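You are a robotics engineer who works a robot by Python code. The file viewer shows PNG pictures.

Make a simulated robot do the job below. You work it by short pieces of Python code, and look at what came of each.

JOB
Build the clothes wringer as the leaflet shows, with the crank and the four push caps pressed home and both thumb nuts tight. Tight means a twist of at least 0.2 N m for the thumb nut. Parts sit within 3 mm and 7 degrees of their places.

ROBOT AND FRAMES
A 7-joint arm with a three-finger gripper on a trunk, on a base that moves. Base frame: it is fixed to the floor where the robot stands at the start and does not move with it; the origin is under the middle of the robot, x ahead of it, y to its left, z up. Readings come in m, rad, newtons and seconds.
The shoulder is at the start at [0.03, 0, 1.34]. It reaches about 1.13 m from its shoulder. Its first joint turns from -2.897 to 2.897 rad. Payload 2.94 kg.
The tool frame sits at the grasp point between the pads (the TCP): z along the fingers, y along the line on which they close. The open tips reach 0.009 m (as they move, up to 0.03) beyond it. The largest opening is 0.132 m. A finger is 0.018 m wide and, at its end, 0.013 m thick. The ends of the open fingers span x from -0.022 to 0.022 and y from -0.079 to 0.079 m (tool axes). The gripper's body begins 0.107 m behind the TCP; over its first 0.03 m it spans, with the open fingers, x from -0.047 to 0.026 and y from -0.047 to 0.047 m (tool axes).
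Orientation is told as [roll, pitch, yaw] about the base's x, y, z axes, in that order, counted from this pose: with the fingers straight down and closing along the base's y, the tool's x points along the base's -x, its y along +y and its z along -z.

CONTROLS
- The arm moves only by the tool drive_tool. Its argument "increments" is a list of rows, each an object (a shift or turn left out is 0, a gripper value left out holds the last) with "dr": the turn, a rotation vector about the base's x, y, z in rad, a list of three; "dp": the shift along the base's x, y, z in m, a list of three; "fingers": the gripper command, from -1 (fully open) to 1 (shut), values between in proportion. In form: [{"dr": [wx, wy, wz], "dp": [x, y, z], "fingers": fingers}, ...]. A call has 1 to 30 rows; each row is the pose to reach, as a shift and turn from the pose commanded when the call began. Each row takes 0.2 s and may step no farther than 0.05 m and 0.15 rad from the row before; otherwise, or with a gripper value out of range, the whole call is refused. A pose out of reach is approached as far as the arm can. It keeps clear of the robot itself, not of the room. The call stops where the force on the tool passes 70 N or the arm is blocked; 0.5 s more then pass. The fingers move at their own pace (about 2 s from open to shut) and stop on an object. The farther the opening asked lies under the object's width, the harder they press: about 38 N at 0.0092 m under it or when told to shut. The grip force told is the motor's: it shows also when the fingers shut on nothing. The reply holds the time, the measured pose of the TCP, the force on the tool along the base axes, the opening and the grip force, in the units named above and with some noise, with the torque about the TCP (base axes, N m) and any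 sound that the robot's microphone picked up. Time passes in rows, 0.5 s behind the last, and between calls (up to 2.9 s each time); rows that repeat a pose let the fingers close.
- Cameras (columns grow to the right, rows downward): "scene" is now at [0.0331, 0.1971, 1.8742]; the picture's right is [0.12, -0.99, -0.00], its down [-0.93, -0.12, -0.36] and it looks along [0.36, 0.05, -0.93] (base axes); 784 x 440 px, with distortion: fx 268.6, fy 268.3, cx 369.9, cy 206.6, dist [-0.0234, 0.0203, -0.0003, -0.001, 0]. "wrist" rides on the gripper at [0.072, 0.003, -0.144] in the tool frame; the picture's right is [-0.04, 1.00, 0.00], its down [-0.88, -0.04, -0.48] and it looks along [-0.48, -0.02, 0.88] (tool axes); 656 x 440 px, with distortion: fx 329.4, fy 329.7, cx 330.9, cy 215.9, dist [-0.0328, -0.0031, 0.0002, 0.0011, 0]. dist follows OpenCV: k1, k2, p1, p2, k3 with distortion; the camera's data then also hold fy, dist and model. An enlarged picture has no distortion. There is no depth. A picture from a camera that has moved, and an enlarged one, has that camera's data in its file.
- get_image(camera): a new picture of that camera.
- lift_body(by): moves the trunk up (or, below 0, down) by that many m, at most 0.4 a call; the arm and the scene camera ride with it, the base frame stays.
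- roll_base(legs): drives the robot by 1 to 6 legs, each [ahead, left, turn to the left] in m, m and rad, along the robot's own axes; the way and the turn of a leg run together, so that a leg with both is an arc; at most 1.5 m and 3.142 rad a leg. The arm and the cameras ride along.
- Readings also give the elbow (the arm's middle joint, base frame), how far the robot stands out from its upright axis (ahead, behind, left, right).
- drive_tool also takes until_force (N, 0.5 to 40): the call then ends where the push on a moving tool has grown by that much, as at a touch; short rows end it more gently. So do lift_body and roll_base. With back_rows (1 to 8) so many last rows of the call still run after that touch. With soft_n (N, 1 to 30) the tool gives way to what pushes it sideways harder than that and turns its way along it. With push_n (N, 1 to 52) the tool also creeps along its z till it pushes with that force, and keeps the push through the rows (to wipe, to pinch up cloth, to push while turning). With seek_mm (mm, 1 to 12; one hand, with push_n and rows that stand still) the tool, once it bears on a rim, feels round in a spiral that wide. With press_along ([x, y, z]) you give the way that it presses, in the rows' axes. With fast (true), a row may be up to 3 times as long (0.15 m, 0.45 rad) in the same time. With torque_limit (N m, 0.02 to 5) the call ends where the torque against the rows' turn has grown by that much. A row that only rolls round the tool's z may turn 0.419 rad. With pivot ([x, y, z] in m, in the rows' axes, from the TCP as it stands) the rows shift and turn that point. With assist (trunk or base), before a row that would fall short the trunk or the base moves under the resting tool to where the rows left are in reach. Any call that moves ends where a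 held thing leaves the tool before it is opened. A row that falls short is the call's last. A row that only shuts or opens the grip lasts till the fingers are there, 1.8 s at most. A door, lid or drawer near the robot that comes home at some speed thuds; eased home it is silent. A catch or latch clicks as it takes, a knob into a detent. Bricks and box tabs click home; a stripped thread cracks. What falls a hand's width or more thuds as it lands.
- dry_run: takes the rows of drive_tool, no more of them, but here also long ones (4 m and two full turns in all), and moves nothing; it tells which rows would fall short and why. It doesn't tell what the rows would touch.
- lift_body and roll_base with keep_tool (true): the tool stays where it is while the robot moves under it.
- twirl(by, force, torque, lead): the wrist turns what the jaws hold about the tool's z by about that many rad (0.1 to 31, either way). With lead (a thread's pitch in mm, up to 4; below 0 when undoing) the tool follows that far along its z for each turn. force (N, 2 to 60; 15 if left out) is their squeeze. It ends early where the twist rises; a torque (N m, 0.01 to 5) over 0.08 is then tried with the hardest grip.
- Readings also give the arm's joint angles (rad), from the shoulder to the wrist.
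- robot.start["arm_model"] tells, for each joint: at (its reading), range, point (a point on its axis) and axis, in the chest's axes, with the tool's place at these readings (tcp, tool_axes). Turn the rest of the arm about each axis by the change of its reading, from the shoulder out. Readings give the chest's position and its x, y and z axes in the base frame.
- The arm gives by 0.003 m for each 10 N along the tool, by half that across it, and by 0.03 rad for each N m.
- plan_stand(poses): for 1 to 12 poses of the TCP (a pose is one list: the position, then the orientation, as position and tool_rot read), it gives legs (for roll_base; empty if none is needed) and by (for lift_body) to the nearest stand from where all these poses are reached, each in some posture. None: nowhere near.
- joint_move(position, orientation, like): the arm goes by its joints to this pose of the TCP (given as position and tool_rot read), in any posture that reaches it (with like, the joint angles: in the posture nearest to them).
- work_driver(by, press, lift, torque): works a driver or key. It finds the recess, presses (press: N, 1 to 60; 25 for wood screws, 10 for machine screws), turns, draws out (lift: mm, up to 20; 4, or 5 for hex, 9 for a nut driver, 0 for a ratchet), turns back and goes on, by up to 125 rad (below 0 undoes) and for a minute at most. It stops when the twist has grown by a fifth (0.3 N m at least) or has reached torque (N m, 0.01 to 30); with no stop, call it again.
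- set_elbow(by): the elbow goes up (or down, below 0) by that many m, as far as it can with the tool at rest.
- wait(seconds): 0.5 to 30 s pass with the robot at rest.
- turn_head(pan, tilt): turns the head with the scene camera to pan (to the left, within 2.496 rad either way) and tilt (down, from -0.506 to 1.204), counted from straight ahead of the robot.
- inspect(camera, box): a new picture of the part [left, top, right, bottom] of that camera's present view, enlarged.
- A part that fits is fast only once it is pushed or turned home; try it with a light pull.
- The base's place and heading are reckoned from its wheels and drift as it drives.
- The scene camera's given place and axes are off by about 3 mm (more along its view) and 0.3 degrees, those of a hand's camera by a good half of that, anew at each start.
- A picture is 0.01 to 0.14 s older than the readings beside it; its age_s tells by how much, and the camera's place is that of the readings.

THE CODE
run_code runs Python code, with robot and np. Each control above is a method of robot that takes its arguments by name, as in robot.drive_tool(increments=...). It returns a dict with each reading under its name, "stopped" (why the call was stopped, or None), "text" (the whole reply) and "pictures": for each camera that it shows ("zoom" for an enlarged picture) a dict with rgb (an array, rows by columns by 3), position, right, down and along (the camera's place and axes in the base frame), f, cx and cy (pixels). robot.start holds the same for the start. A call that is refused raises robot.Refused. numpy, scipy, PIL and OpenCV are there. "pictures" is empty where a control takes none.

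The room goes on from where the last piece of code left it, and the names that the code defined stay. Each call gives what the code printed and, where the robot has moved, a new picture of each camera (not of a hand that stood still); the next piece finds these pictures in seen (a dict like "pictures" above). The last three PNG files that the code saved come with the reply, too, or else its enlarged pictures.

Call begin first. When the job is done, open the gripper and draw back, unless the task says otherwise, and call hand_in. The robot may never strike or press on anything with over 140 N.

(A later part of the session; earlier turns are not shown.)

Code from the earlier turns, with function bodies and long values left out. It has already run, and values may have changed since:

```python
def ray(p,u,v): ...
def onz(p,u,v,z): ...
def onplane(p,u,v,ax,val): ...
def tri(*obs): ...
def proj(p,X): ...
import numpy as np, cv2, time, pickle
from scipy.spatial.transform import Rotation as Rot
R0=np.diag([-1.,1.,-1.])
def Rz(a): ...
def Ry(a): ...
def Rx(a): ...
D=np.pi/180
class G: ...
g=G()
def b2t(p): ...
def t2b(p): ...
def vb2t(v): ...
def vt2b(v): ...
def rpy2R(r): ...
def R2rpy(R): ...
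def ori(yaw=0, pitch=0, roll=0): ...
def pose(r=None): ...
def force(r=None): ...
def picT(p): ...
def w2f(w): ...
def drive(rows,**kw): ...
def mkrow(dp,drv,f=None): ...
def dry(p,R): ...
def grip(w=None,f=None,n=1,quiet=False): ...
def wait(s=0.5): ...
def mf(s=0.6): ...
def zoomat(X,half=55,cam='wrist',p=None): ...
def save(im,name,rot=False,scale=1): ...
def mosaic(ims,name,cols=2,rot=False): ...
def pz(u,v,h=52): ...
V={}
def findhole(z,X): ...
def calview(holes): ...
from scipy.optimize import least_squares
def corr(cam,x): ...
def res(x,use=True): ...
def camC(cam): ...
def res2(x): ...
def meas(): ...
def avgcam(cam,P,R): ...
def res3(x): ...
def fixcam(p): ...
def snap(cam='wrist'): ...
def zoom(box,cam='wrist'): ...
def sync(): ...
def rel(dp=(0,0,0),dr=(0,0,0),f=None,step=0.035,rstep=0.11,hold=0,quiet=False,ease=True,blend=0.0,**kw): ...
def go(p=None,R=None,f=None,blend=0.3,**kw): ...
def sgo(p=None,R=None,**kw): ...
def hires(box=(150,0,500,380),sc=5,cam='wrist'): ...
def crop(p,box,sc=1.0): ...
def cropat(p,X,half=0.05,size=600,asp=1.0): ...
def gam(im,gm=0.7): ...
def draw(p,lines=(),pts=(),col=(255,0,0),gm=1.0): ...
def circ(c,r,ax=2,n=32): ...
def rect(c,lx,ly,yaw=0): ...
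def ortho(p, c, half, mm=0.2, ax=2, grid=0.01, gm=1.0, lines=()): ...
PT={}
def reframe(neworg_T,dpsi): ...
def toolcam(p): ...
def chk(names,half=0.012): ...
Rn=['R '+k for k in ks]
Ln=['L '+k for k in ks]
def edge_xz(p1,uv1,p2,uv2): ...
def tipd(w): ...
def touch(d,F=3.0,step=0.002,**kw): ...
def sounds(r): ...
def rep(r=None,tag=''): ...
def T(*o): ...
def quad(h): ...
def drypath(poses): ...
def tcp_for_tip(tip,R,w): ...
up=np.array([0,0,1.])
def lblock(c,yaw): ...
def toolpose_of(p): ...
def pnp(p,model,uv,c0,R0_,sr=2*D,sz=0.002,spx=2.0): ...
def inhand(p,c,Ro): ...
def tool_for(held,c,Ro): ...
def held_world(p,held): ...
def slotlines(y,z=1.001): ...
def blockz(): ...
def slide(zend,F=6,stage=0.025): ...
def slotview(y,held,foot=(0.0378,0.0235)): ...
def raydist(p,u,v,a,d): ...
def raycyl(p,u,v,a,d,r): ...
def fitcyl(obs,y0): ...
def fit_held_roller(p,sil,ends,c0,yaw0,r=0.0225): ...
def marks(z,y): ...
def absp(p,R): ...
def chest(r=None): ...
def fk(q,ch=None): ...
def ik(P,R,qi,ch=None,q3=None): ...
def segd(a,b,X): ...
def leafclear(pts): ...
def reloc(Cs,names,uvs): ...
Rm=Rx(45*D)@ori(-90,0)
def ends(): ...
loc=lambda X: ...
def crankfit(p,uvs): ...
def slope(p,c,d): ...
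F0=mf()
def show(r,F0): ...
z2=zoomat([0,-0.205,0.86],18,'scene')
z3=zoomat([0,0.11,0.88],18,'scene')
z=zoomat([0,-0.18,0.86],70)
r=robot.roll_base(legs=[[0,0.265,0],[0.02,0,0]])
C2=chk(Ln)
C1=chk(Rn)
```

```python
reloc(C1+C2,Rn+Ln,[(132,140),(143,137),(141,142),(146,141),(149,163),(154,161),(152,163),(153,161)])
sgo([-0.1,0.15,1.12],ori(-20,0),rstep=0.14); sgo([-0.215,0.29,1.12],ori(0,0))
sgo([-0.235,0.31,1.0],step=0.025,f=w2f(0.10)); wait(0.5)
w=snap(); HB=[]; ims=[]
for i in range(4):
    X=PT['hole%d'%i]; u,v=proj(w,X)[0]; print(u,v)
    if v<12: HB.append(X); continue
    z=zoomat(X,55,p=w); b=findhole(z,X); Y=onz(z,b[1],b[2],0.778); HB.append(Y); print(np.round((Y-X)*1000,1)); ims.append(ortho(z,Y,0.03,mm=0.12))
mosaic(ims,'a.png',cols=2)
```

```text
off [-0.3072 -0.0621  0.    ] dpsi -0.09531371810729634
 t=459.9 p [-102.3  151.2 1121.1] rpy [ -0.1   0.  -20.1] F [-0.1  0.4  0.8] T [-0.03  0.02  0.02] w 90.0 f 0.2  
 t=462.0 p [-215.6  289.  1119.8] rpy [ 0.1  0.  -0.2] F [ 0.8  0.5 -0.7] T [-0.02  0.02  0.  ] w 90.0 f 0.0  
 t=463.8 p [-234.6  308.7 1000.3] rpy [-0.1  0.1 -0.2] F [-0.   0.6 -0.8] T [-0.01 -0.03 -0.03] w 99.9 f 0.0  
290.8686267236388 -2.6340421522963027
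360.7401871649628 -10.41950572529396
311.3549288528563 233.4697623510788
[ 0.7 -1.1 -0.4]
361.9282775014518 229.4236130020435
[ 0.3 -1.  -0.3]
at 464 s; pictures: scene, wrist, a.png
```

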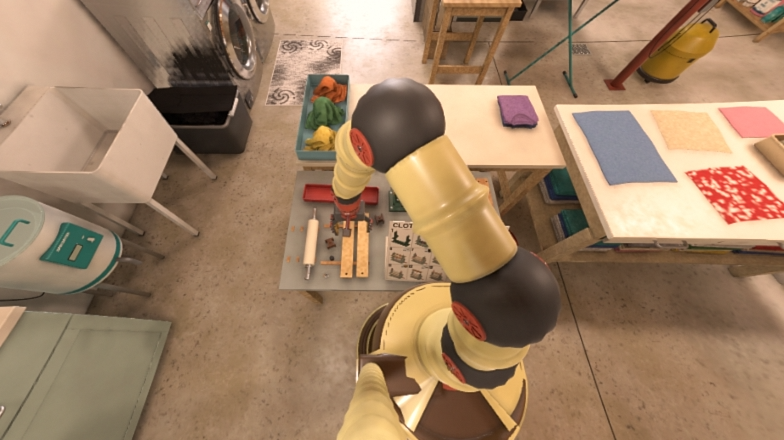

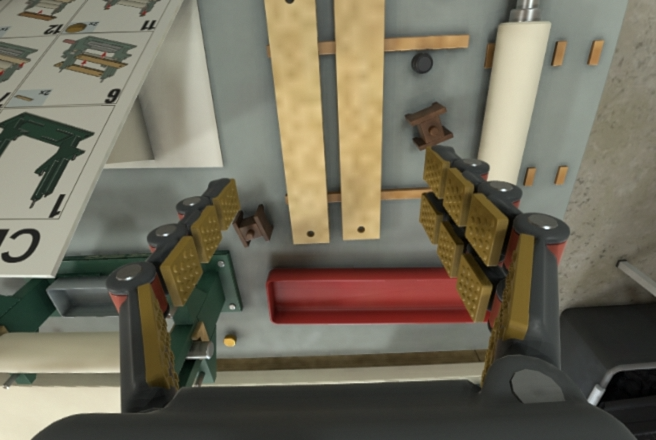

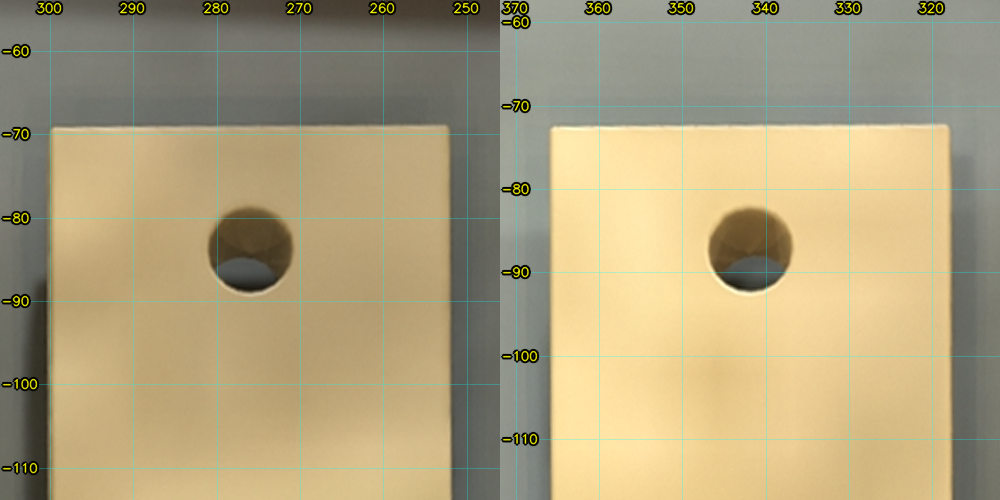

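```python
cA=np.array([-0.2143,0.2762,0.778]); cB=np.array([-0.2175,0.3420,0.778])
sgo([cA[0],cA[1],0.90],ori(0.15,0),f=w2f(0.053),step=0.025); sgo([cA[0],cA[1],0.813],step=0.02); wait(0.5)
def tiplines(p,w,zp=None):
    P,R=toolpose_of(p); d=tipd(w); o=[]
    for x0,x1,y0,y1 in [(-0.009,0.009,-w/2-0.013,-w/2),(0.004,0.022,w/2,w/2+0.013),(-0.022,-0.004,w/2,w/2+0.013)]:
        Q=np.array([[x0,y0,d],[x1,y0,d],[x1,y1,d],[x0,y1,d],[x0,y0,d]])@R.T+P
        if zp is not None: Q[:,2]=zp
        o.append(Q)
    return o
z=zoom([240,110,420,231]); save(draw(z,tiplines(z,0.053,0.778)),'a.png',scale=1.5)
```

```text
t=466.1 p [-213.8  276.8  900.5] rpy [-0.1  0.2  0.2] F [ 0.6 -0.1 -0.2] T [-0.01  0.    0.05] w 53.2 f 0.1  
 t=468.0 p [-213.5  277.2  813.4] rpy [-0.1  0.1  0.2] F [-0.3 -0.4  1.1] T [ 0.01  0.02 -0.02] w 53.2 f 0.0
at 468 s; pictures: scene, wrist, a.png
```

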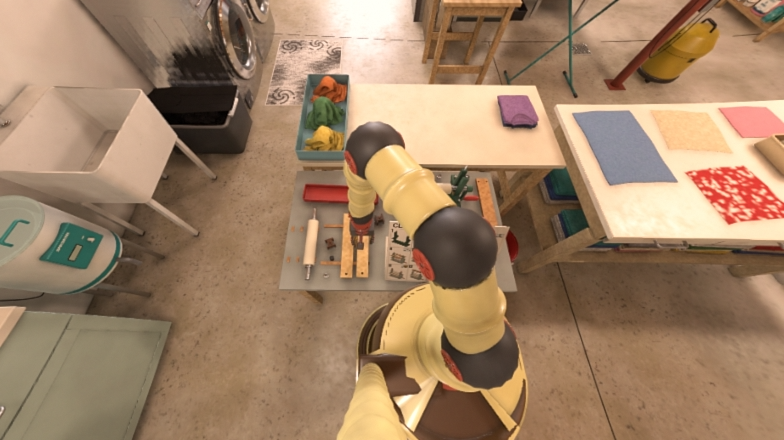

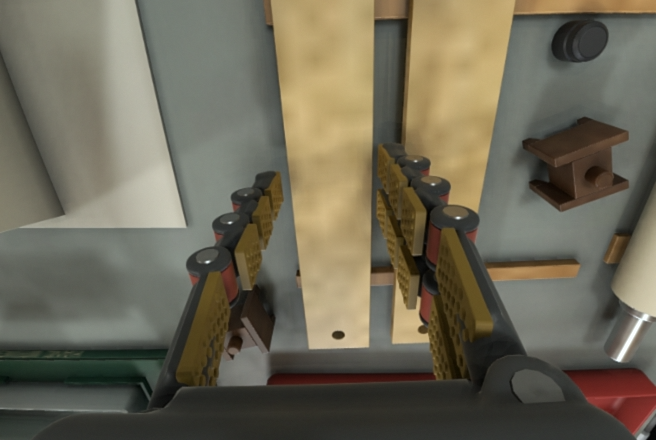

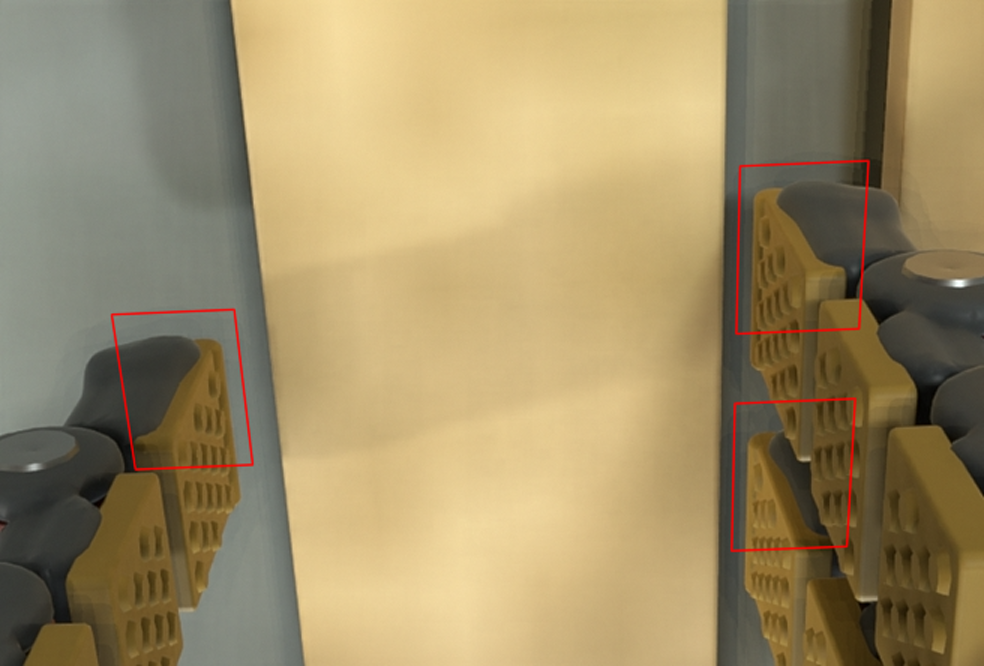

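```python
r=go([cA[0],cA[1]+0.0003,0.7975],until_force=4,step=0.003,ease=False)
if not r['stopped']:
    grip(0.036,n=2); Pgr=g.cmd[0].copy(); print(pose()[0]-Pgr)
    sgo(g.cmd[0]+0.05*up,step=0.012); print(mf(),force()[1])
    s_=snap('scene'); P,_=pose()
    V['GA']=hires((260,0,400,385),3); save(V['GA'],'a.png')
```

```text
t=470.1 p [-215.   276.1  796.5] rpy [-0.1  0.2  0.2] F [-0.4  0.5  0.4] T [0.   0.01 0.  ] w 53.2 f 0.1  
 t=471.3 p [-215.   276.   796.9] rpy [-0.2  0.2  0.2] F [-0.7  0.5  0.1] T [ 0.03 -0.    0.04] w 47.7 f 37.8  mean force: [-0.1, -0.15, 0.16]
[-0.0005 -0.0004 -0.0003]
 t=473.1 p [-214.1  276.3  847.2] rpy [-0.2  0.2  0.2] F [-0.2  0.5 -0.3] T [-0.01  0.02 -0.02] w 47.7 f 38.5  
[ 0.0977  0.0465 -0.78  ] [ 0.0113  0.0085 -0.03  ]
at 474 s; pictures: scene, wrist, a.png
```

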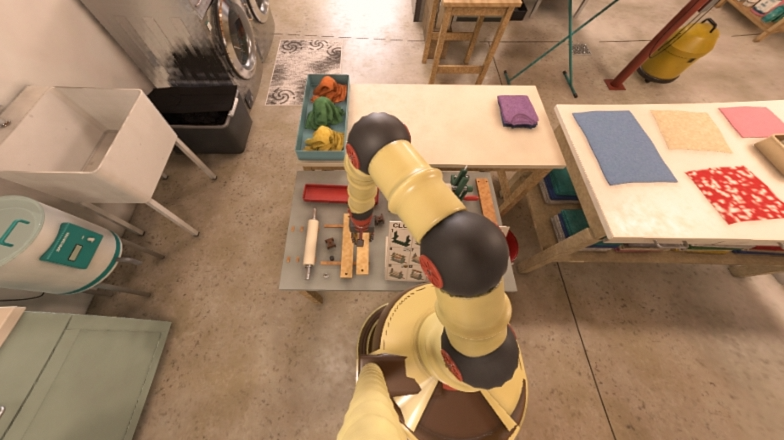

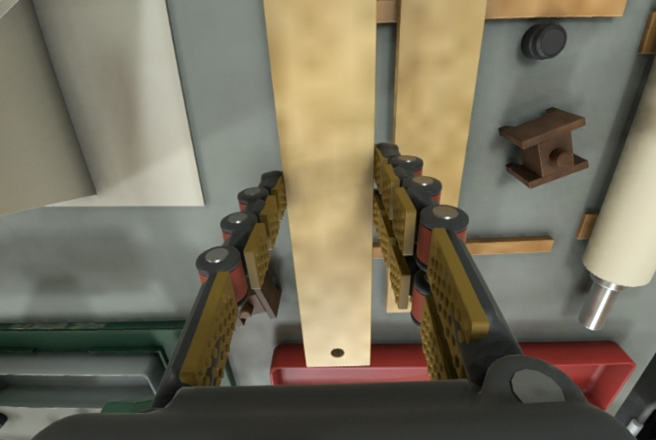

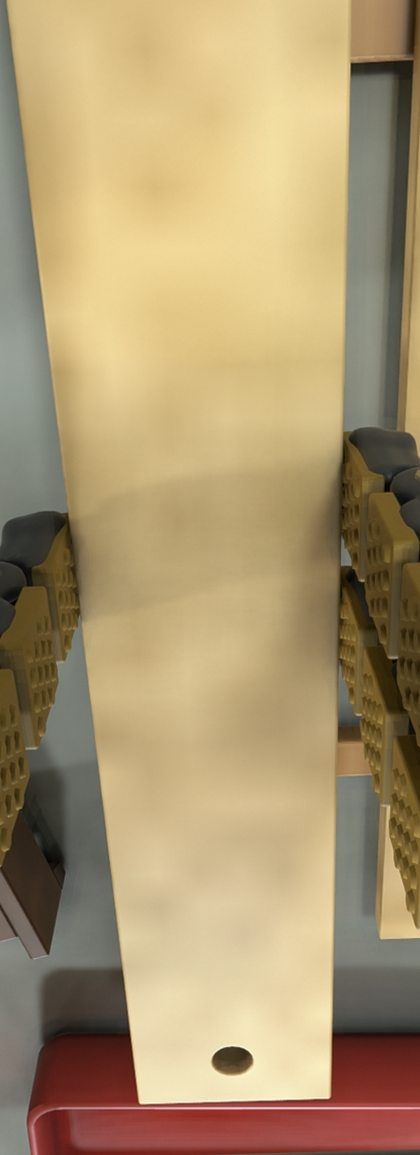

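```python
def fit_bar(p,pts,edges,c0,R0_,hw):
    def pz(x): return c0+R0_@x[:3],R0_@Rot.from_rotvec(x[3:]).as_matrix()
    def f(x):
        c,Rr=pz(x); o=list(((proj(p,[c+Rr@np.array(m) for m,_ in pts])-np.array([u for _,u in pts]))/1.0).ravel())
        for sgn,(u,v) in edges:
            oo,dd=ray(p,u,v); t=((c-oo)@Rr[:,2])/(dd@Rr[:,2]); o.append((((oo+t*dd-c)@Rr[:,1])-sgn*hw)/0.0002)
        return np.array(o+[x[0]/0.0015,x[1]/0.003,x[2]/0.001,x[3]/(1*D),x[4]/(0.7*D)])
    s=least_squares(f,np.zeros(6)); print(np.round(s.x[:3]*1000,2),np.round(s.x[3:]/D,2),np.round(s.fun,1)); return pz(s.x)
P,R=toolpose_of(V['GA'])
cb,Rb=fit_bar(V['GA'],[([0.145,-0.024,0],(138,1103)),([0.145,0.024,0],(330,1098)),([0.13,0,0],(232,1060))],[(-1,(7,0)),(-1,(65,490)),(1,(351,0)),(1,(343,430))],P+[0,0,0.778-0.7972],R@R0,0.0239)
held=inhand(V['GA'],cb,Rb); print(held[0])
Ro=Ry(5*D)@Rz(-90*D)
Pp,Rp=tool_for(held,[0.0604,0,0.905],Ro); print(Pp,R2rpy(Rp)/D)
sgo([-0.2,0.36,0.95],step=0.025); sgo([-0.2,0.36,1.10],step=0.03)
sgo([-0.05,0.2,1.10],ori(-60,0)); sgo([Pp[0],Pp[1],1.10],Rp)
sgo(Pp+0.05*up,step=0.025); sgo(Pp+0.006*up,step=0.015); wait(0.5)
def pinview(held,pin,hx=0.13,hy=0.0):
    z=zoomat(pin+0.008*up,55); c,Rr=held_world(z,held); hl=c+Rr@np.array([hx,hy,0]); print('hole est',np.round(hl*1000,1),'other',np.round((c+Rr@np.array([-hx,hy,0]))*1000,1))
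    return z,hl
z,hl=pinview(held,PT['R rear pin'])
s_=snap('scene'); a=zoomat([0.06,0.13,0.9],16,'scene',s_); b=zoomat([0.06,-0.13,0.9],16,'scene',s_)
mosaic([a,b,draw(z,[circ(PT['R rear pin'],0.004),circ(hl,0.005)]+slotlines(-0.13))],'a.png')
```

```text
[-0.09 -0.06  0.19] [ 0.19 -0.06  0.01] [ 0.2  0.2 -0.1  0.  -0.2 -0.2  0.2 -0.3 -0.1  0.2 -0.1 -0.   0.2  0.2 -0.1]
[ 0.    -0.     0.019]
[ 0.0621 -0.      0.9239] [ -5.1866   0.0551 -90.0185]
 t=475.9 p [-200.4  359.   950.2] rpy [0.4 0.2 0.1] F [ 0.3 -0.3 -1. ] T [ 0.01  0.03 -0.03] w 47.7 f 37.8  
 t=477.7 p [-199.8  358.  1100.6] rpy [0.4 0.2 0.1] F [-1.3 -0.  -0.3] T [0.04 0.02 0.01] w 47.7 f 37.6  
 t=480.5 p [ -49.9  201.2 1100. ] rpy [  0.1  -0.3 -59.8] F [-0.4 -0.  -1.1] T [ 0.01 -0.02 -0.01] w 47.7 f 37.6  
 t=483.3 p [  63.5   -0.6 1098.5] rpy [ -5.1   0.3 -90. ] F [ 0.8  0.1 -0.1] T [ 0.    0.   -0.01] w 47.7 f 37.8  
 t=485.4 p [ 61.8   1.3 972.3] rpy [ -5.1   0.3 -89.9] F [ 0.4  0.  -0.1] T [-0.03  0.   -0.02] w 47.7 f 38.1  
 t=486.8 p [ 63.3   0.1 930.5] rpy [ -5.    0.3 -89.9] F [ 0.   0.3 -1.9] T [ 0.02 -0.    0.  ] w 47.7 f 38.1  
hole est [  61.5 -129.3  911.9] other [ 61.3 130.7 912.9]
at 487 s; pictures: scene, wrist, a.png
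```

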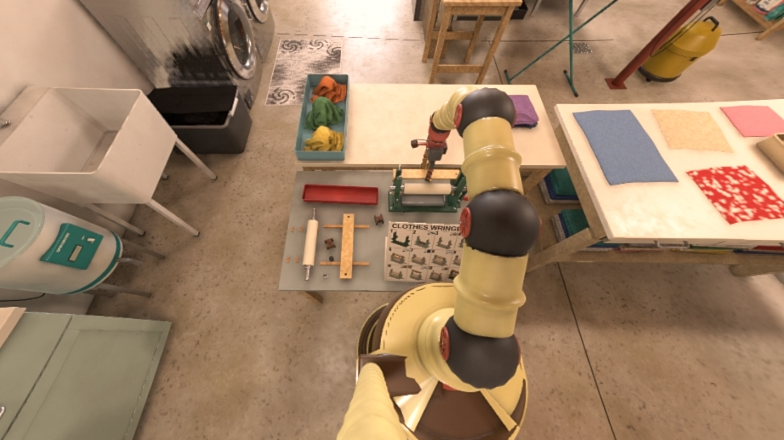

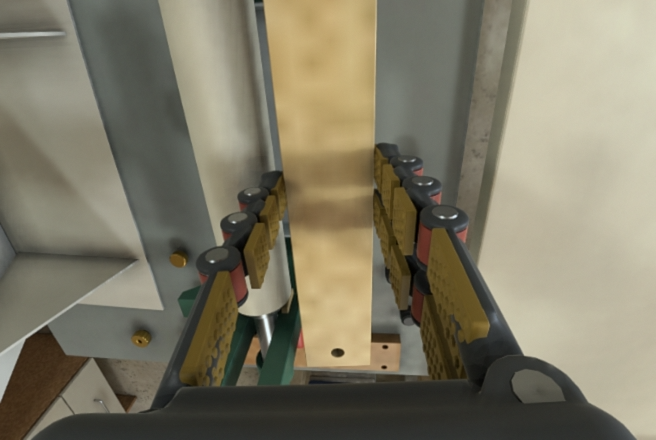

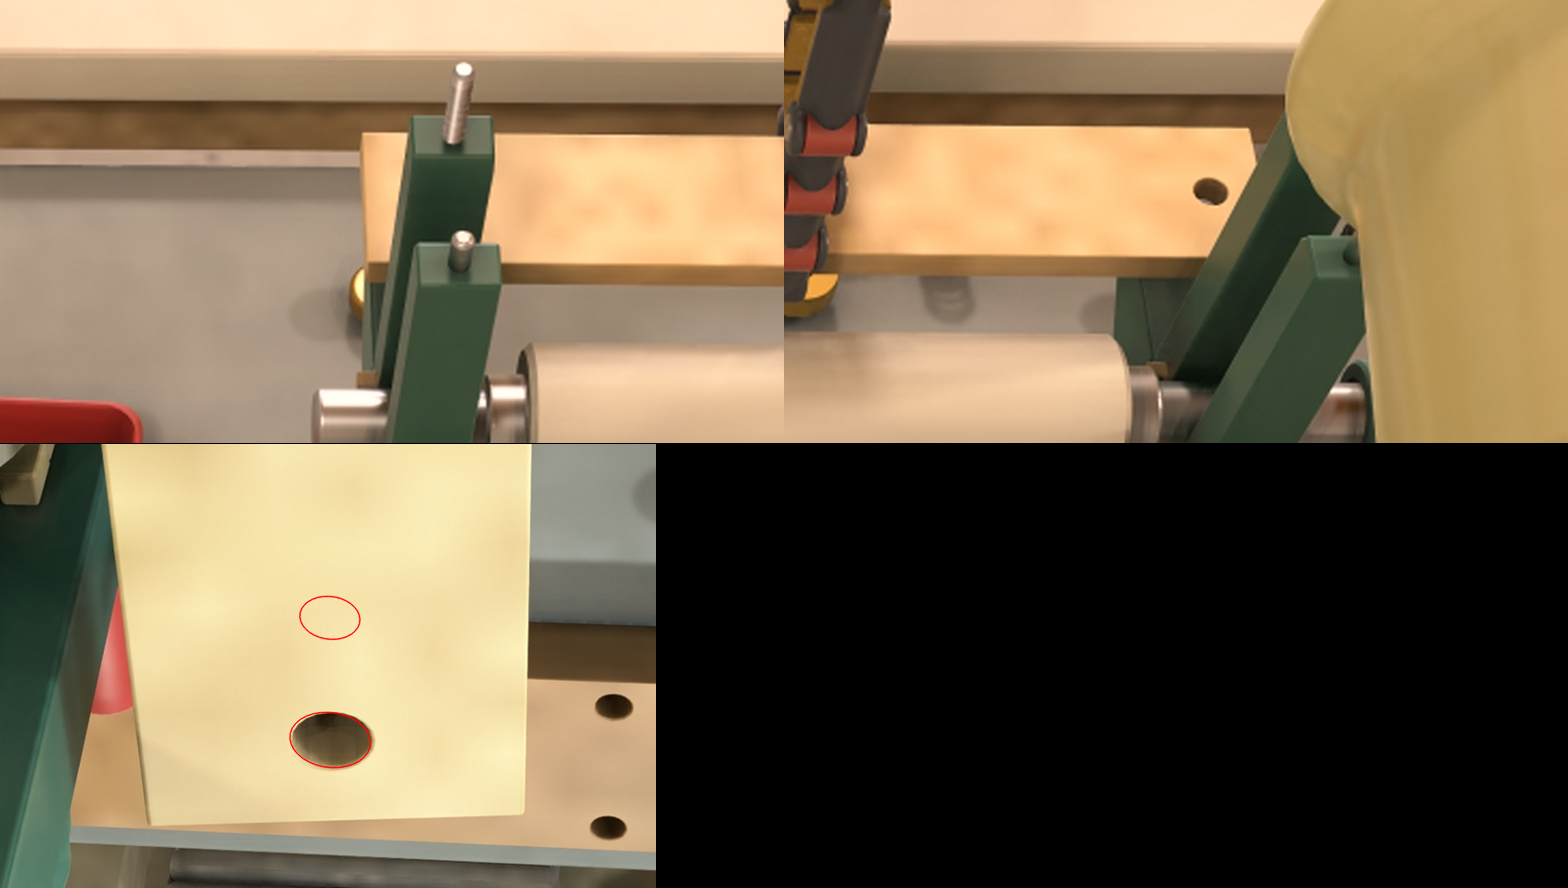

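```python
F0=mf(); rel([-0.0004,-0.0003,-0.009],step=0.003,quiet=True)
def stepdown(n,d=0.002,Fmax=2.0,Tmax=0.12):
    for i in range(n):
        r=rel([0,0,-d],hold=2,quiet=True); P,F=show(r,F0)
        if F[2]>Fmax or np.abs(force()[1][:2]).max()>Tmax or r['stopped']: return False
    return True
ok=stepdown(7)
z,hl=pinview(held,PT['R rear pin']); b=zoomat([0.06,-0.13,0.9],16,'scene')
mosaic([b,draw(z,[circ(PT['R rear pin'],0.004),circ(hl,0.005)])],'a.png')
```

```text
[ 62.1  -1.  920.4] [ 0.4 -0.3  0.2] [ 0.04 -0.01  0.07] 0.0477 []
[ 62.5  -0.4 918.6] [ 0.4 -0.1  0. ] [ 0.04 -0.03  0.11] 0.0477 []
[ 60.8   0.3 914.5] [2.4 0.1 0.9] [-0.03 -0.06  0.07] 0.0477 []
[ 61.    0.4 912.3] [ 1.2 -0.3  0.1] [ 0.02 -0.01  0.03] 0.0477 []
[ 62.7  -0.  912.4] [ 2.3 -0.4  0.7] [ 0.01 -0.06  0.06] 0.0477 []
[ 61.9   0.3 909.4] [ 1.2 -0.4  0.7] [-0.05 -0.    0.07] 0.0477 []
[ 61.9  -0.7 908.6] [ 1.3 -0.3  1.5] [-0.03  0.    0.04] 0.0477 []
hole est [  59.7 -130.8  889.1] other [ 59.6 129.2 890.3]
at 494 s; pictures: scene, wrist, a.png
```

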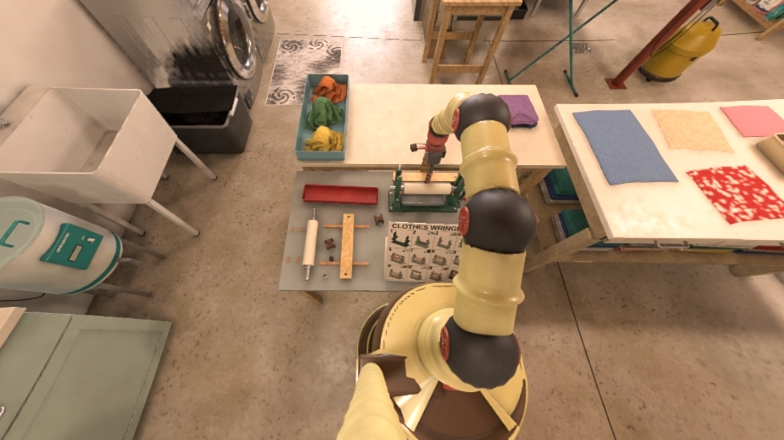

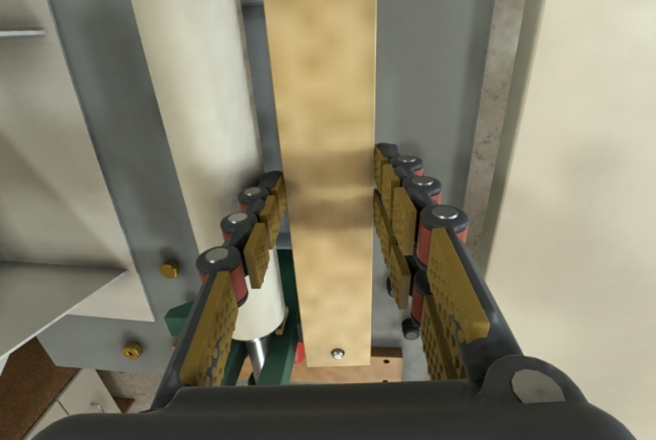

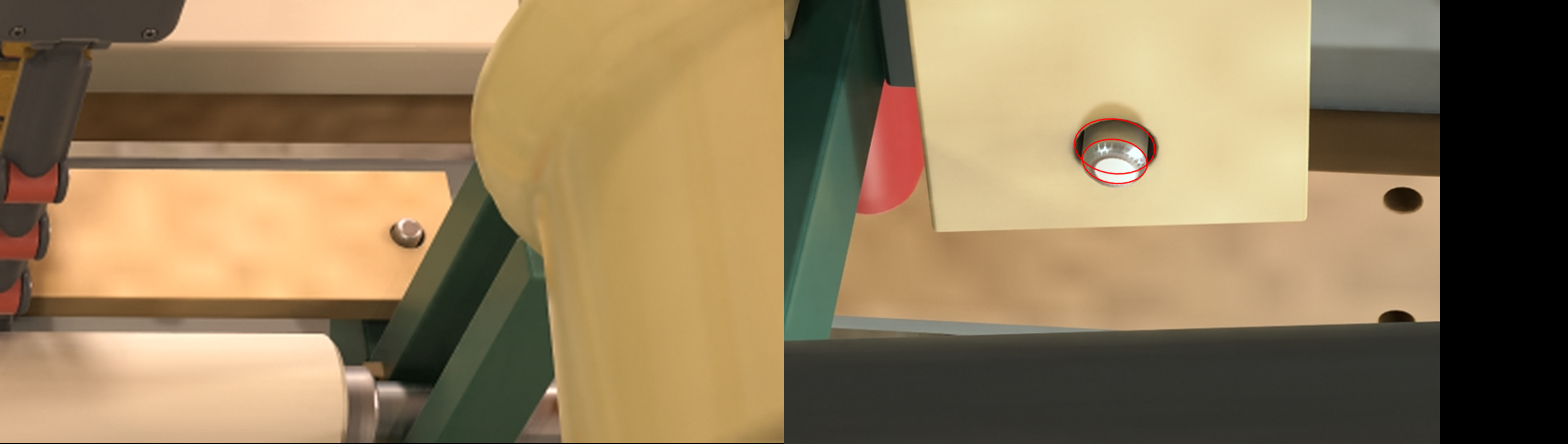

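```python
r=rel([0.0008,0,0],hold=2,quiet=True); show(r,F0)
ok=stepdown(3,0.002,Fmax=2.5)
r=drive([mkrow([0.0006,0,0],[0,0,0],w2f(0.0515))]*4); g.cmd[0]=g.cmd[0]+[0.0006,0,0]; rep(); print(mf())
rel([0.003,0,0.03],step=0.005); rel([0.005,0,0.03],step=0.015)
sgo([0.06,0.0,1.08],ori(-90,0),f=w2f(0.09)); wait(0.5)
a=zoomat([0.06,-0.13,0.885],45)
sgo([0.06,0.14,1.08]); wait(0.5); b=zoomat([0.06,0.13,0.885],45)
mosaic([a,b],'a.png')
```

```text
[ 62.5  -0.3 907. ] [ 1.  -0.3  1.4] [-0.01  0.02  0.04] 0.0477 []
[ 62.1  -0.5 905.9] [ 0.7 -0.2  2.1] [0.05 0.04 0.03] 0.0477 []
[ 63.5   0.5 904. ] [-0.  -0.7  2.3] [-0.01  0.07  0.05] 0.0477 []
[ 62.5  -0.4 904. ] [-1.1 -1.   4.4] [-0.47  0.06 -0.1 ] 0.0477 []
 t=499.1 p [ 63.1  -0.2 903.4] rpy [ -5.3   0.3 -90. ] F [0.4 0.9 2.5] T [ 0.03  0.06 -0.04] w 50.8 f 0.1  mean force: [0.9, 1.31, 2.01]
[1.2868 1.2077 2.44  ]
 t=501.9 p [ 66.2  -0.4 931.8] rpy [ -5.2   0.2 -89.8] F [-0.5 -0.7 -0.9] T [0.   0.   0.02] w 50.8 f 0.0  
 t=503.2 p [ 71.5   2.5 963.5] rpy [ -5.2   0.2 -89.8] F [-0.8 -0.2 -0.1] T [-0.03 -0.04 -0.03] w 50.8 f 0.0  
 t=504.9 p [  60.7    0.1 1080.5] rpy [ -0.2  -0.1 -89.9] F [ 0.1 -0.3  1.5] T [-0.01  0.02 -0.02] w 89.9 f 0.1  
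 t=507.5 p [  59.4  140.2 1079.9] rpy [ -0.2  -0.1 -89.9] F [-0.4 -0.1  0.7] T [ 0.03  0.03 -0.02] w 89.9 f 0.1
at 508 s; pictures: scene, wrist, a.png
```

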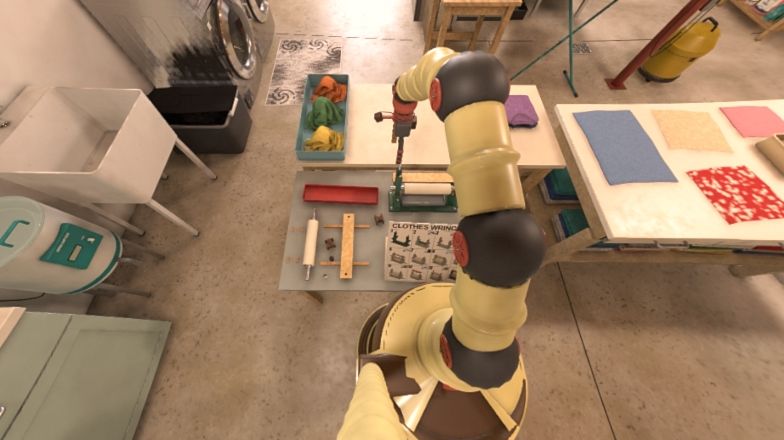

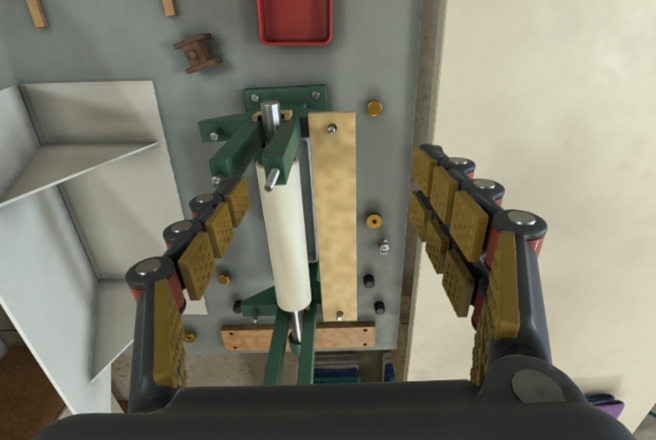

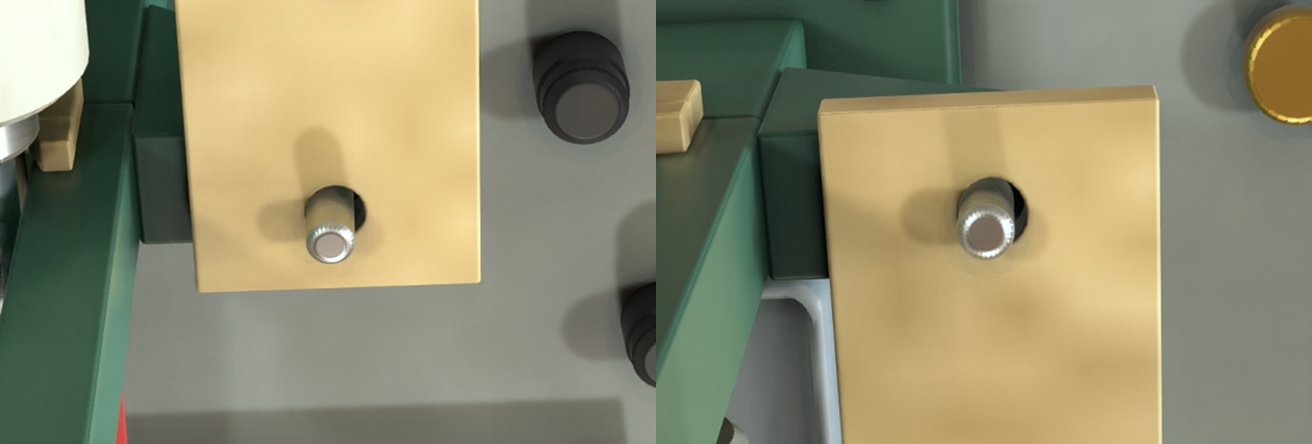

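```python
sgo([-0.1,0.3,1.10],ori(0,0),rstep=0.14,f=w2f(0.058))
sgo([cB[0],cB[1],0.92],ori(0.15,0)); sgo([cB[0],cB[1],0.815],step=0.02); wait(0.5)
z=zoom([240,110,420,231]); a=draw(z,tiplines(z,0.058,0.778)+[rect(cB,0.29,0.048,0.15)])
r=go([cB[0],cB[1],0.7975],until_force=4,step=0.003,ease=False)
if not r['stopped']:
    grip(0.036,n=2); Pgr=g.cmd[0].copy(); print(pose()[0]-Pgr)
    sgo(g.cmd[0]+0.05*up,step=0.012); print(mf(),force()[1])
    V['GB']=hires((260,0,400,385),3); mosaic([a,V['GB']],'a.png')
```

```text
t=511.4 p [-102.4  300.2 1098.9] rpy [ 0.2 -0.1 -0. ] F [ 0.9  0.4 -0.3] T [0.   0.   0.03] w 58.1 f 0.1  
 t=513.7 p [-217.   342.2  922.3] rpy [ 0.   0.1 -0.1] F [ 0.1 -0.1 -0.2] T [ 0.04 -0.04  0.  ] w 58.1 f 0.1  
 t=515.8 p [-216.9  341.7  814.5] rpy [ 0.1  0.1 -0.1] F [ 0.1 -0.  -1.2] T [-0.01  0.02 -0.03] w 58.1 f 0.1  
 t=518.0 p [-217.9  341.6  797.5] rpy [ 0.1  0.1 -0.1] F [-0.1 -0.1  0.6] T [-0.01  0.    0.04] w 58.1 f 0.1  
 t=519.3 p [-217.6  341.   796.9] rpy [ 0.   0.2 -0.1] F [0.3 0.3 0. ] T [-0.02  0.02 -0.02] w 47.5 f 37.8  mean force: [-0.02, -0.07, 0.07]
[ 0.     -0.0009 -0.0006]
 t=521.0 p [-217.2  340.5  848. ] rpy [ 0.   0.2 -0.1] F [ 0.9 -0.1 -1.2] T [ 0.02 -0.03 -0.01] w 47.5 f 38.2  
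[ 0.1026 -0.2675 -0.67  ] [ 0.0085 -0.0113  0.    ]
at 522 s; pictures: scene, wrist, a.png
```

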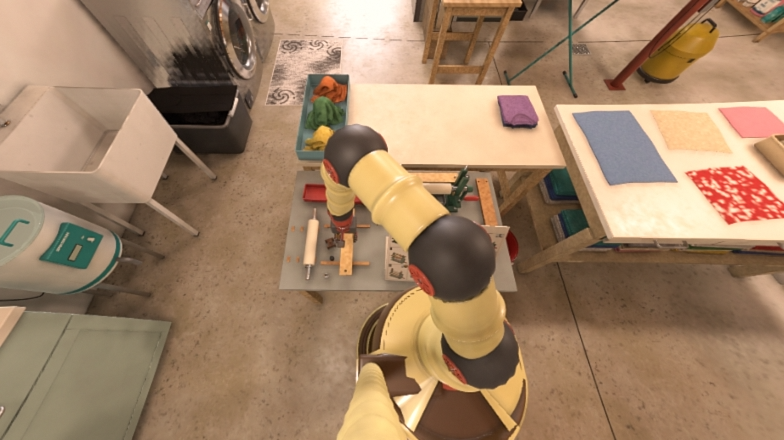

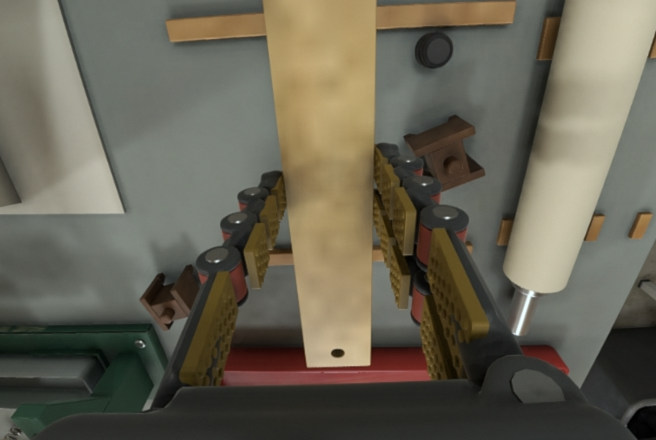

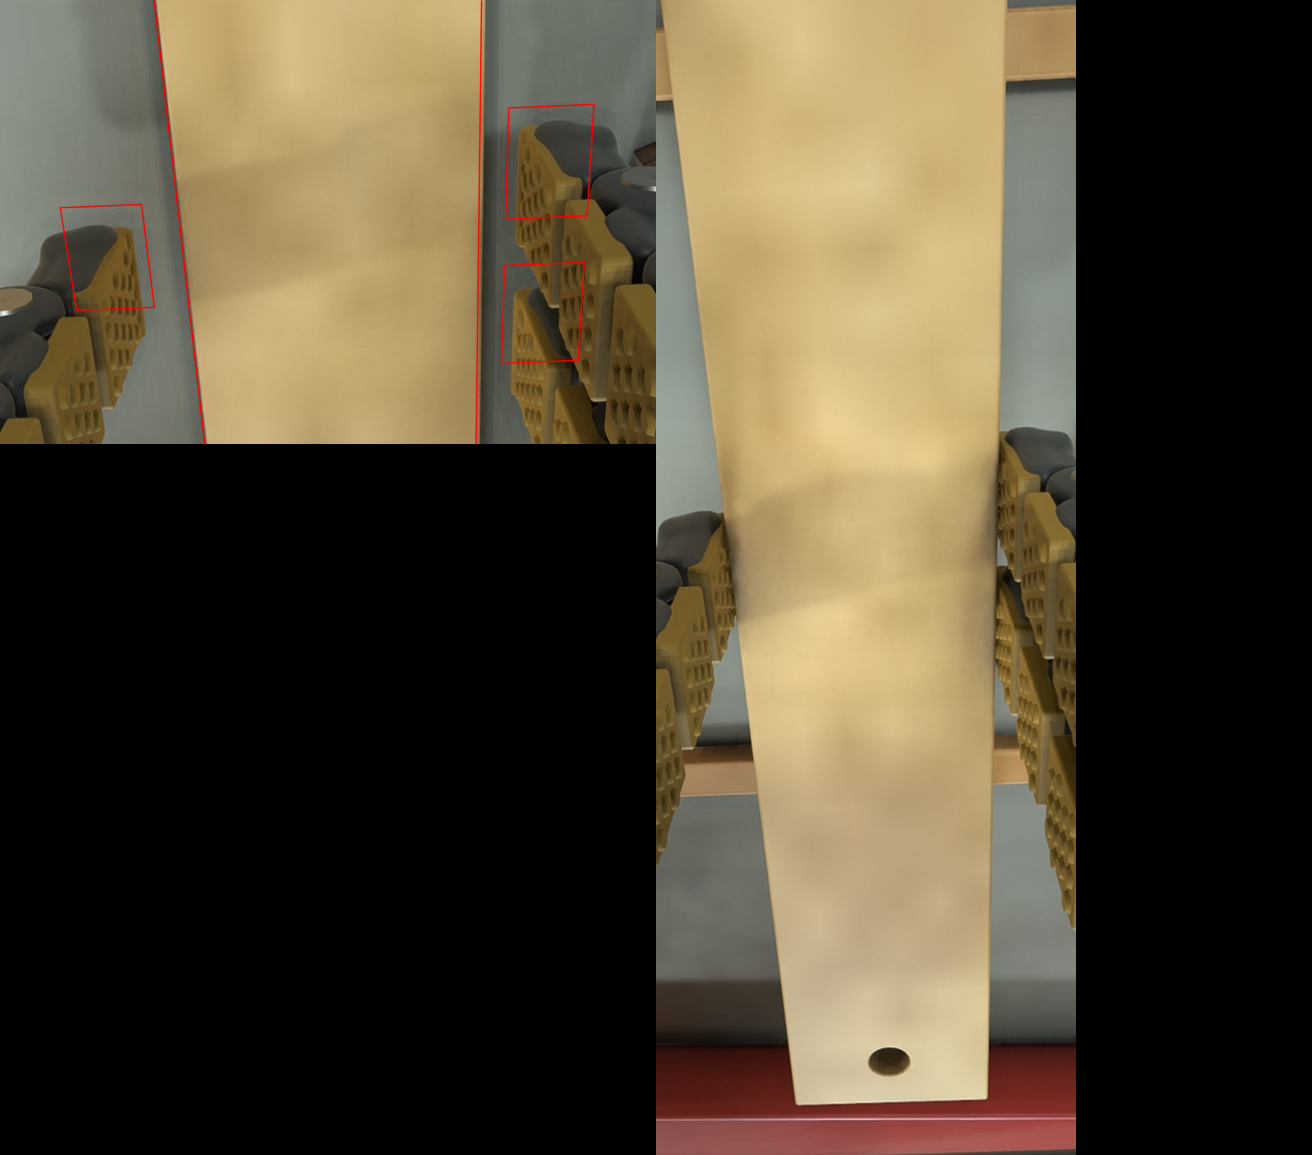

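```python
P,R=toolpose_of(V['GB'])
cb,Rb=fit_bar(V['GB'],[([0.145,-0.024,0],(140,1104)),([0.145,0.024,0],(331,1099)),([0.13,0,0],(233,1061))],[(-1,(7,0)),(-1,(66,490)),(1,(351,0)),(1,(343,430))],P+[0,0,0.778-0.7972],R@R0,0.0239)
held=inhand(V['GB'],cb,Rb); print(held[0])
Ro=Ry(-5*D)@Rz(90*D)
Pp,Rp=tool_for(held,[-0.0606,0,0.905],Ro); print(Pp,R2rpy(Rp)/D)
sgo([-0.2,0.38,0.95],step=0.025); sgo([-0.2,0.38,1.10],step=0.03)
sgo([-0.08,0.2,1.10],ori(60,0)); sgo([Pp[0],Pp[1],1.10],Rp)
sgo(Pp+0.05*up,step=0.025); sgo(Pp+0.0*up,step=0.015); wait(0.5)
z,hl=pinview(held,PT['L front pin'])
s_=snap('scene'); a=zoomat([-0.06,0.13,0.9],16,'scene',s_); b=zoomat([-0.06,-0.13,0.9],16,'scene',s_)
mosaic([a,b],'a.png')
```

```text
[0.56 0.07 0.01] [ 0.24 -0.05  0.1 ] [-0.3  0.1  0.1 -0.   0.1 -0.1  0.1 -0.   0.  -0.1  0.4  0.   0.   0.2 -0.1]
[-0.0006  0.0001  0.0192]
[-0.0623 -0.0006  0.9241] [-5.2414  0.043  89.9   ]
 t=523.4 p [-201.3  378.3  949.6] rpy [ 0.   0.2 -0.1] F [ 0.5 -0.1 -0.3] T [ 0.    0.   -0.02] w 47.5 f 38.0  
 t=525.4 p [-200.5  381.3 1099.7] rpy [ 0.   0.2 -0.1] F [-0.4  0.1 -1.1] T [ 0.05 -0.01  0.01] w 47.5 f 37.7  
 t=528.2 p [ -80.6  200.5 1101.3] rpy [ 0.   0.2 60.1] F [ 0.8 -0.3 -1.4] T [0.01 0.03 0.02] w 47.5 f 38.2  
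 t=530.4 p [ -61.9    0.4 1101.2] rpy [-5.2  0.2 89.9] F [ 0.5  0.4 -0.8] T [ 0.01  0.01 -0.01] w 47.5 f 37.8  
 t=532.3 p [-61.6  -1.2 973.8] rpy [-5.1  0.  89.9] F [ 0.5  0.4 -1.3] T [ 0.01 -0.04  0.01] w 47.5 f 37.7  
 t=533.8 p [-62.5  -1.4 923. ] rpy [-5.1  0.  89.9] F [-0.8 -0.4 -1. ] T [ 0.01 -0.02  0.  ] w 47.5 f 38.0  
hole est [-60.9 129.5 904.4] other [ -61.  -130.5  904.6]
at 534 s; pictures: scene, wrist, a.png
```

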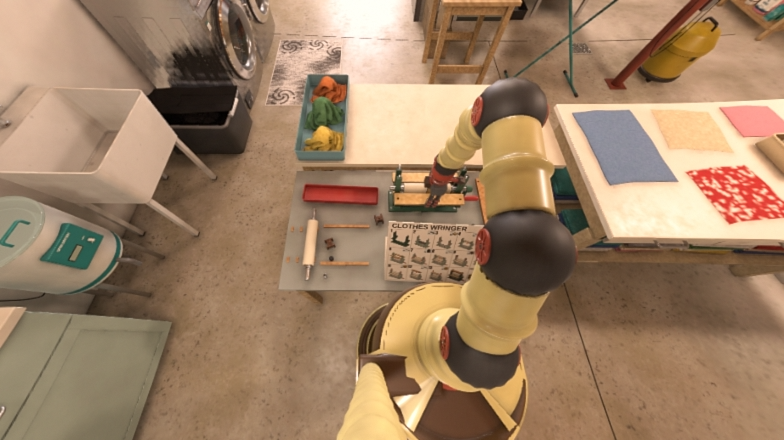

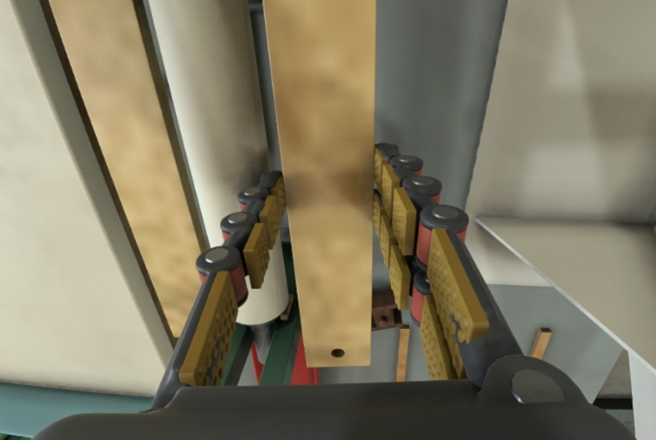

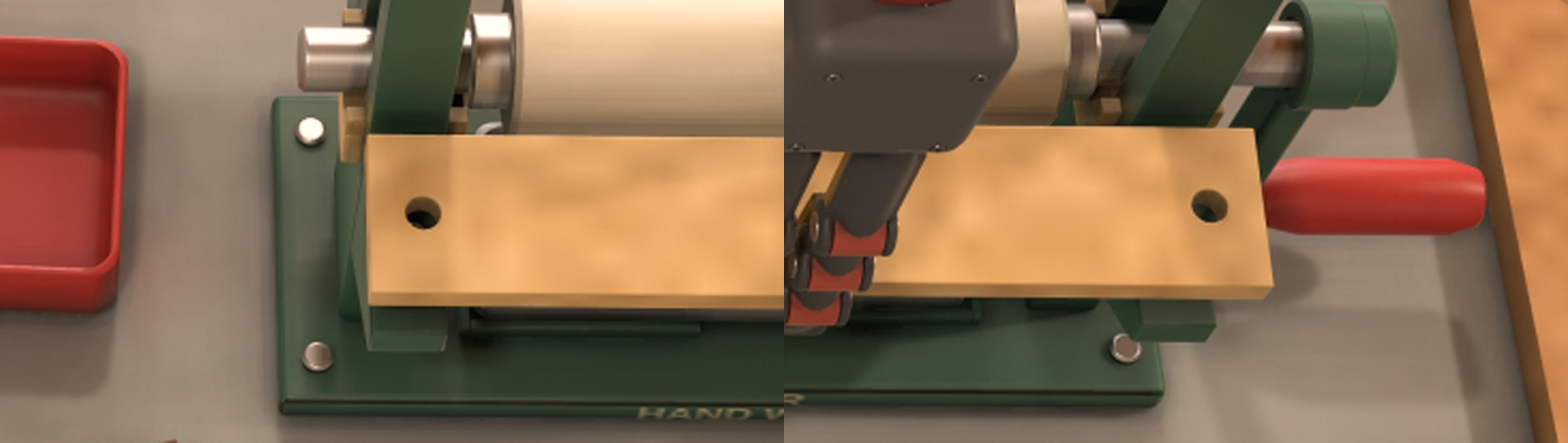

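```python
F0=mf(); rel([0,0.0003,-0.002],quiet=True)
ok=stepdown(8,Fmax=2.5,Tmax=0.15)
s_=snap('scene'); a=zoomat([-0.06,0.13,0.9],16,'scene',s_); b=zoomat([-0.06,-0.13,0.9],16,'scene',s_)
mosaic([a,b],'a.png')
```

```text
[-60.1   1.4 917.9] [ 0.5  0.4 -0.5] [ 0.1  -0.02  0.02] 0.0475 []
[-61.9   0.9 918.2] [-0.   1.3 -0.3] [-0.03  0.    0.  ] 0.0475 []
[-62.6  -0.4 914.4] [ 0.2  1.4 -0.6] [-0.02  0.02  0.01] 0.0475 []
[-63.5   0.4 911.9] [-0.   1.5 -0. ] [ 0.08 -0.01  0.07] 0.0475 []
[-62.7  -0.2 912. ] [-0.3  1.7  0.3] [ 0.07 -0.01  0.08] 0.0475 []
[-60.3  -0.5 910. ] [-0.3  1.3  0.2] [0.01 0.03 0.05] 0.0475 []
[-62.8  -0.1 907.8] [-0.7  2.  -0.1] [0.03 0.02 0.08] 0.0475 []
[-61.9   1.2 906.4] [-0.5  1.8  0.8] [ 0.11 -0.04  0.12] 0.0475 []
at 541 s; pictures: scene, wrist, a.png
```

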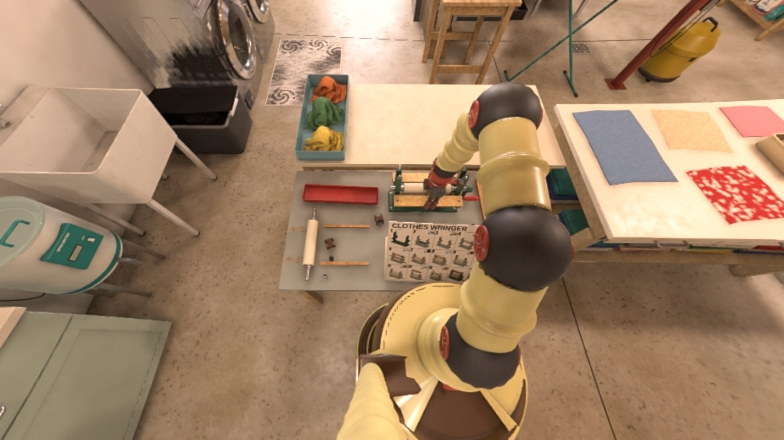

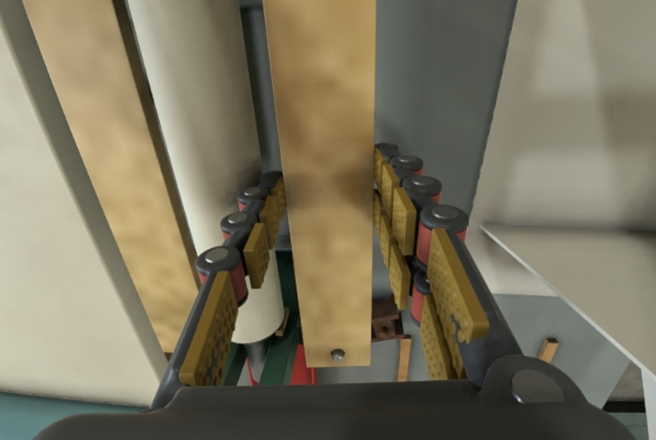

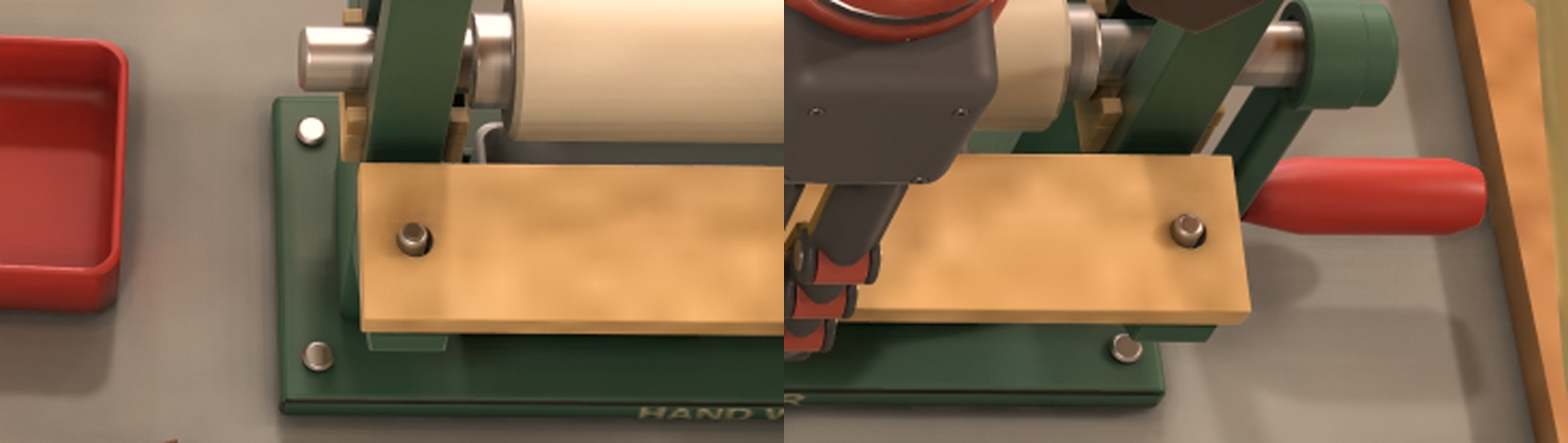

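```python
r=rel([-0.0002,0.001,-0.002],hold=2,quiet=True); show(r,F0)
r=drive([mkrow([-0.0006,0,0],[0,0,0],w2f(0.0515))]*4); g.cmd[0]=g.cmd[0]+[-0.0006,0,0]; rep()
rel([-0.003,0,0.03],step=0.005); rel([-0.005,0,0.03],step=0.015)
sgo([-0.06,0.0,1.09],ori(90,0),f=w2f(0.05)); wait(0.5)
a=zoomat([-0.06,0.13,0.885],45)
sgo([-0.2,0.40,1.10],ori(0,0),rstep=0.14)
c4=onz(V['RO1'],*proj(V['RO1'],onz(V['L1'],369,156,0.777))[0],0.777); print(c4)
sgo([c4[0]-0.06,c4[1],0.86]); wait(0.5); V['c4a']=zoomat(c4,45)
sgo([c4[0]+0.03,c4[1],0.86]); wait(0.5); V['c4b']=zoomat(c4,45)
mosaic([a,gam(V['c4a']['rgb'],0.6),gam(V['c4b']['rgb'],0.6)],'a.png',cols=3)
```

```text
[-61.4   0.2 904.3] [-1.4 -0.6  1.1] [-0.01  0.03  0.01] 0.0475 []
 t=543.8 p [-63.    0.8 902. ] rpy [-5.2 -0.3 90. ] F [-1.2 -0.9  1.4] T [-0.03 -0.04  0.  ] w 50.7 f 0.1  mean force: [-1.06, -0.33, 0.12]
 t=546.0 p [-66.    2.6 934.4] rpy [-5.2 -0.3 90. ] F [0.2 1.3 0. ] T [-0.01  0.01  0.  ] w 50.7 f 0.2  
 t=547.5 p [-69.7   1.1 964.4] rpy [-5.2 -0.3 90. ] F [-1.2  0.6  0.4] T [0.   0.01 0.02] w 50.7 f 0.0  
 t=549.3 p [ -57.4    1.3 1090.8] rpy [ 0.1  0.  89.8] F [-0.4 -0.5 -0.4] T [-0.02  0.   -0.02] w 50.1 f 0.0  
 t=554.0 p [-201.8  400.7 1101.1] rpy [-0.1 -0.1  0.2] F [ 0.1 -0.4 -0.3] T [-0.04  0.03  0.  ] w 50.1 f 0.1  
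[-0.2829  0.4066  0.777 ]
 t=556.4 p [-343.   409.6  859.2] rpy [-0.2 -0.1  0.2] F [ 0.7  0.1 -0.3] T [-0.02 -0.05  0.02] w 50.1 f 0.1  
 t=558.3 p [-251.3  406.3  860.6] rpy [-0.2  0.1  0.2] F [ 0.2 -0.4 -0.7] T [-0.01  0.03  0.02] w 50.1 f 0.1
at 559 s; pictures: scene, wrist, a.png
```

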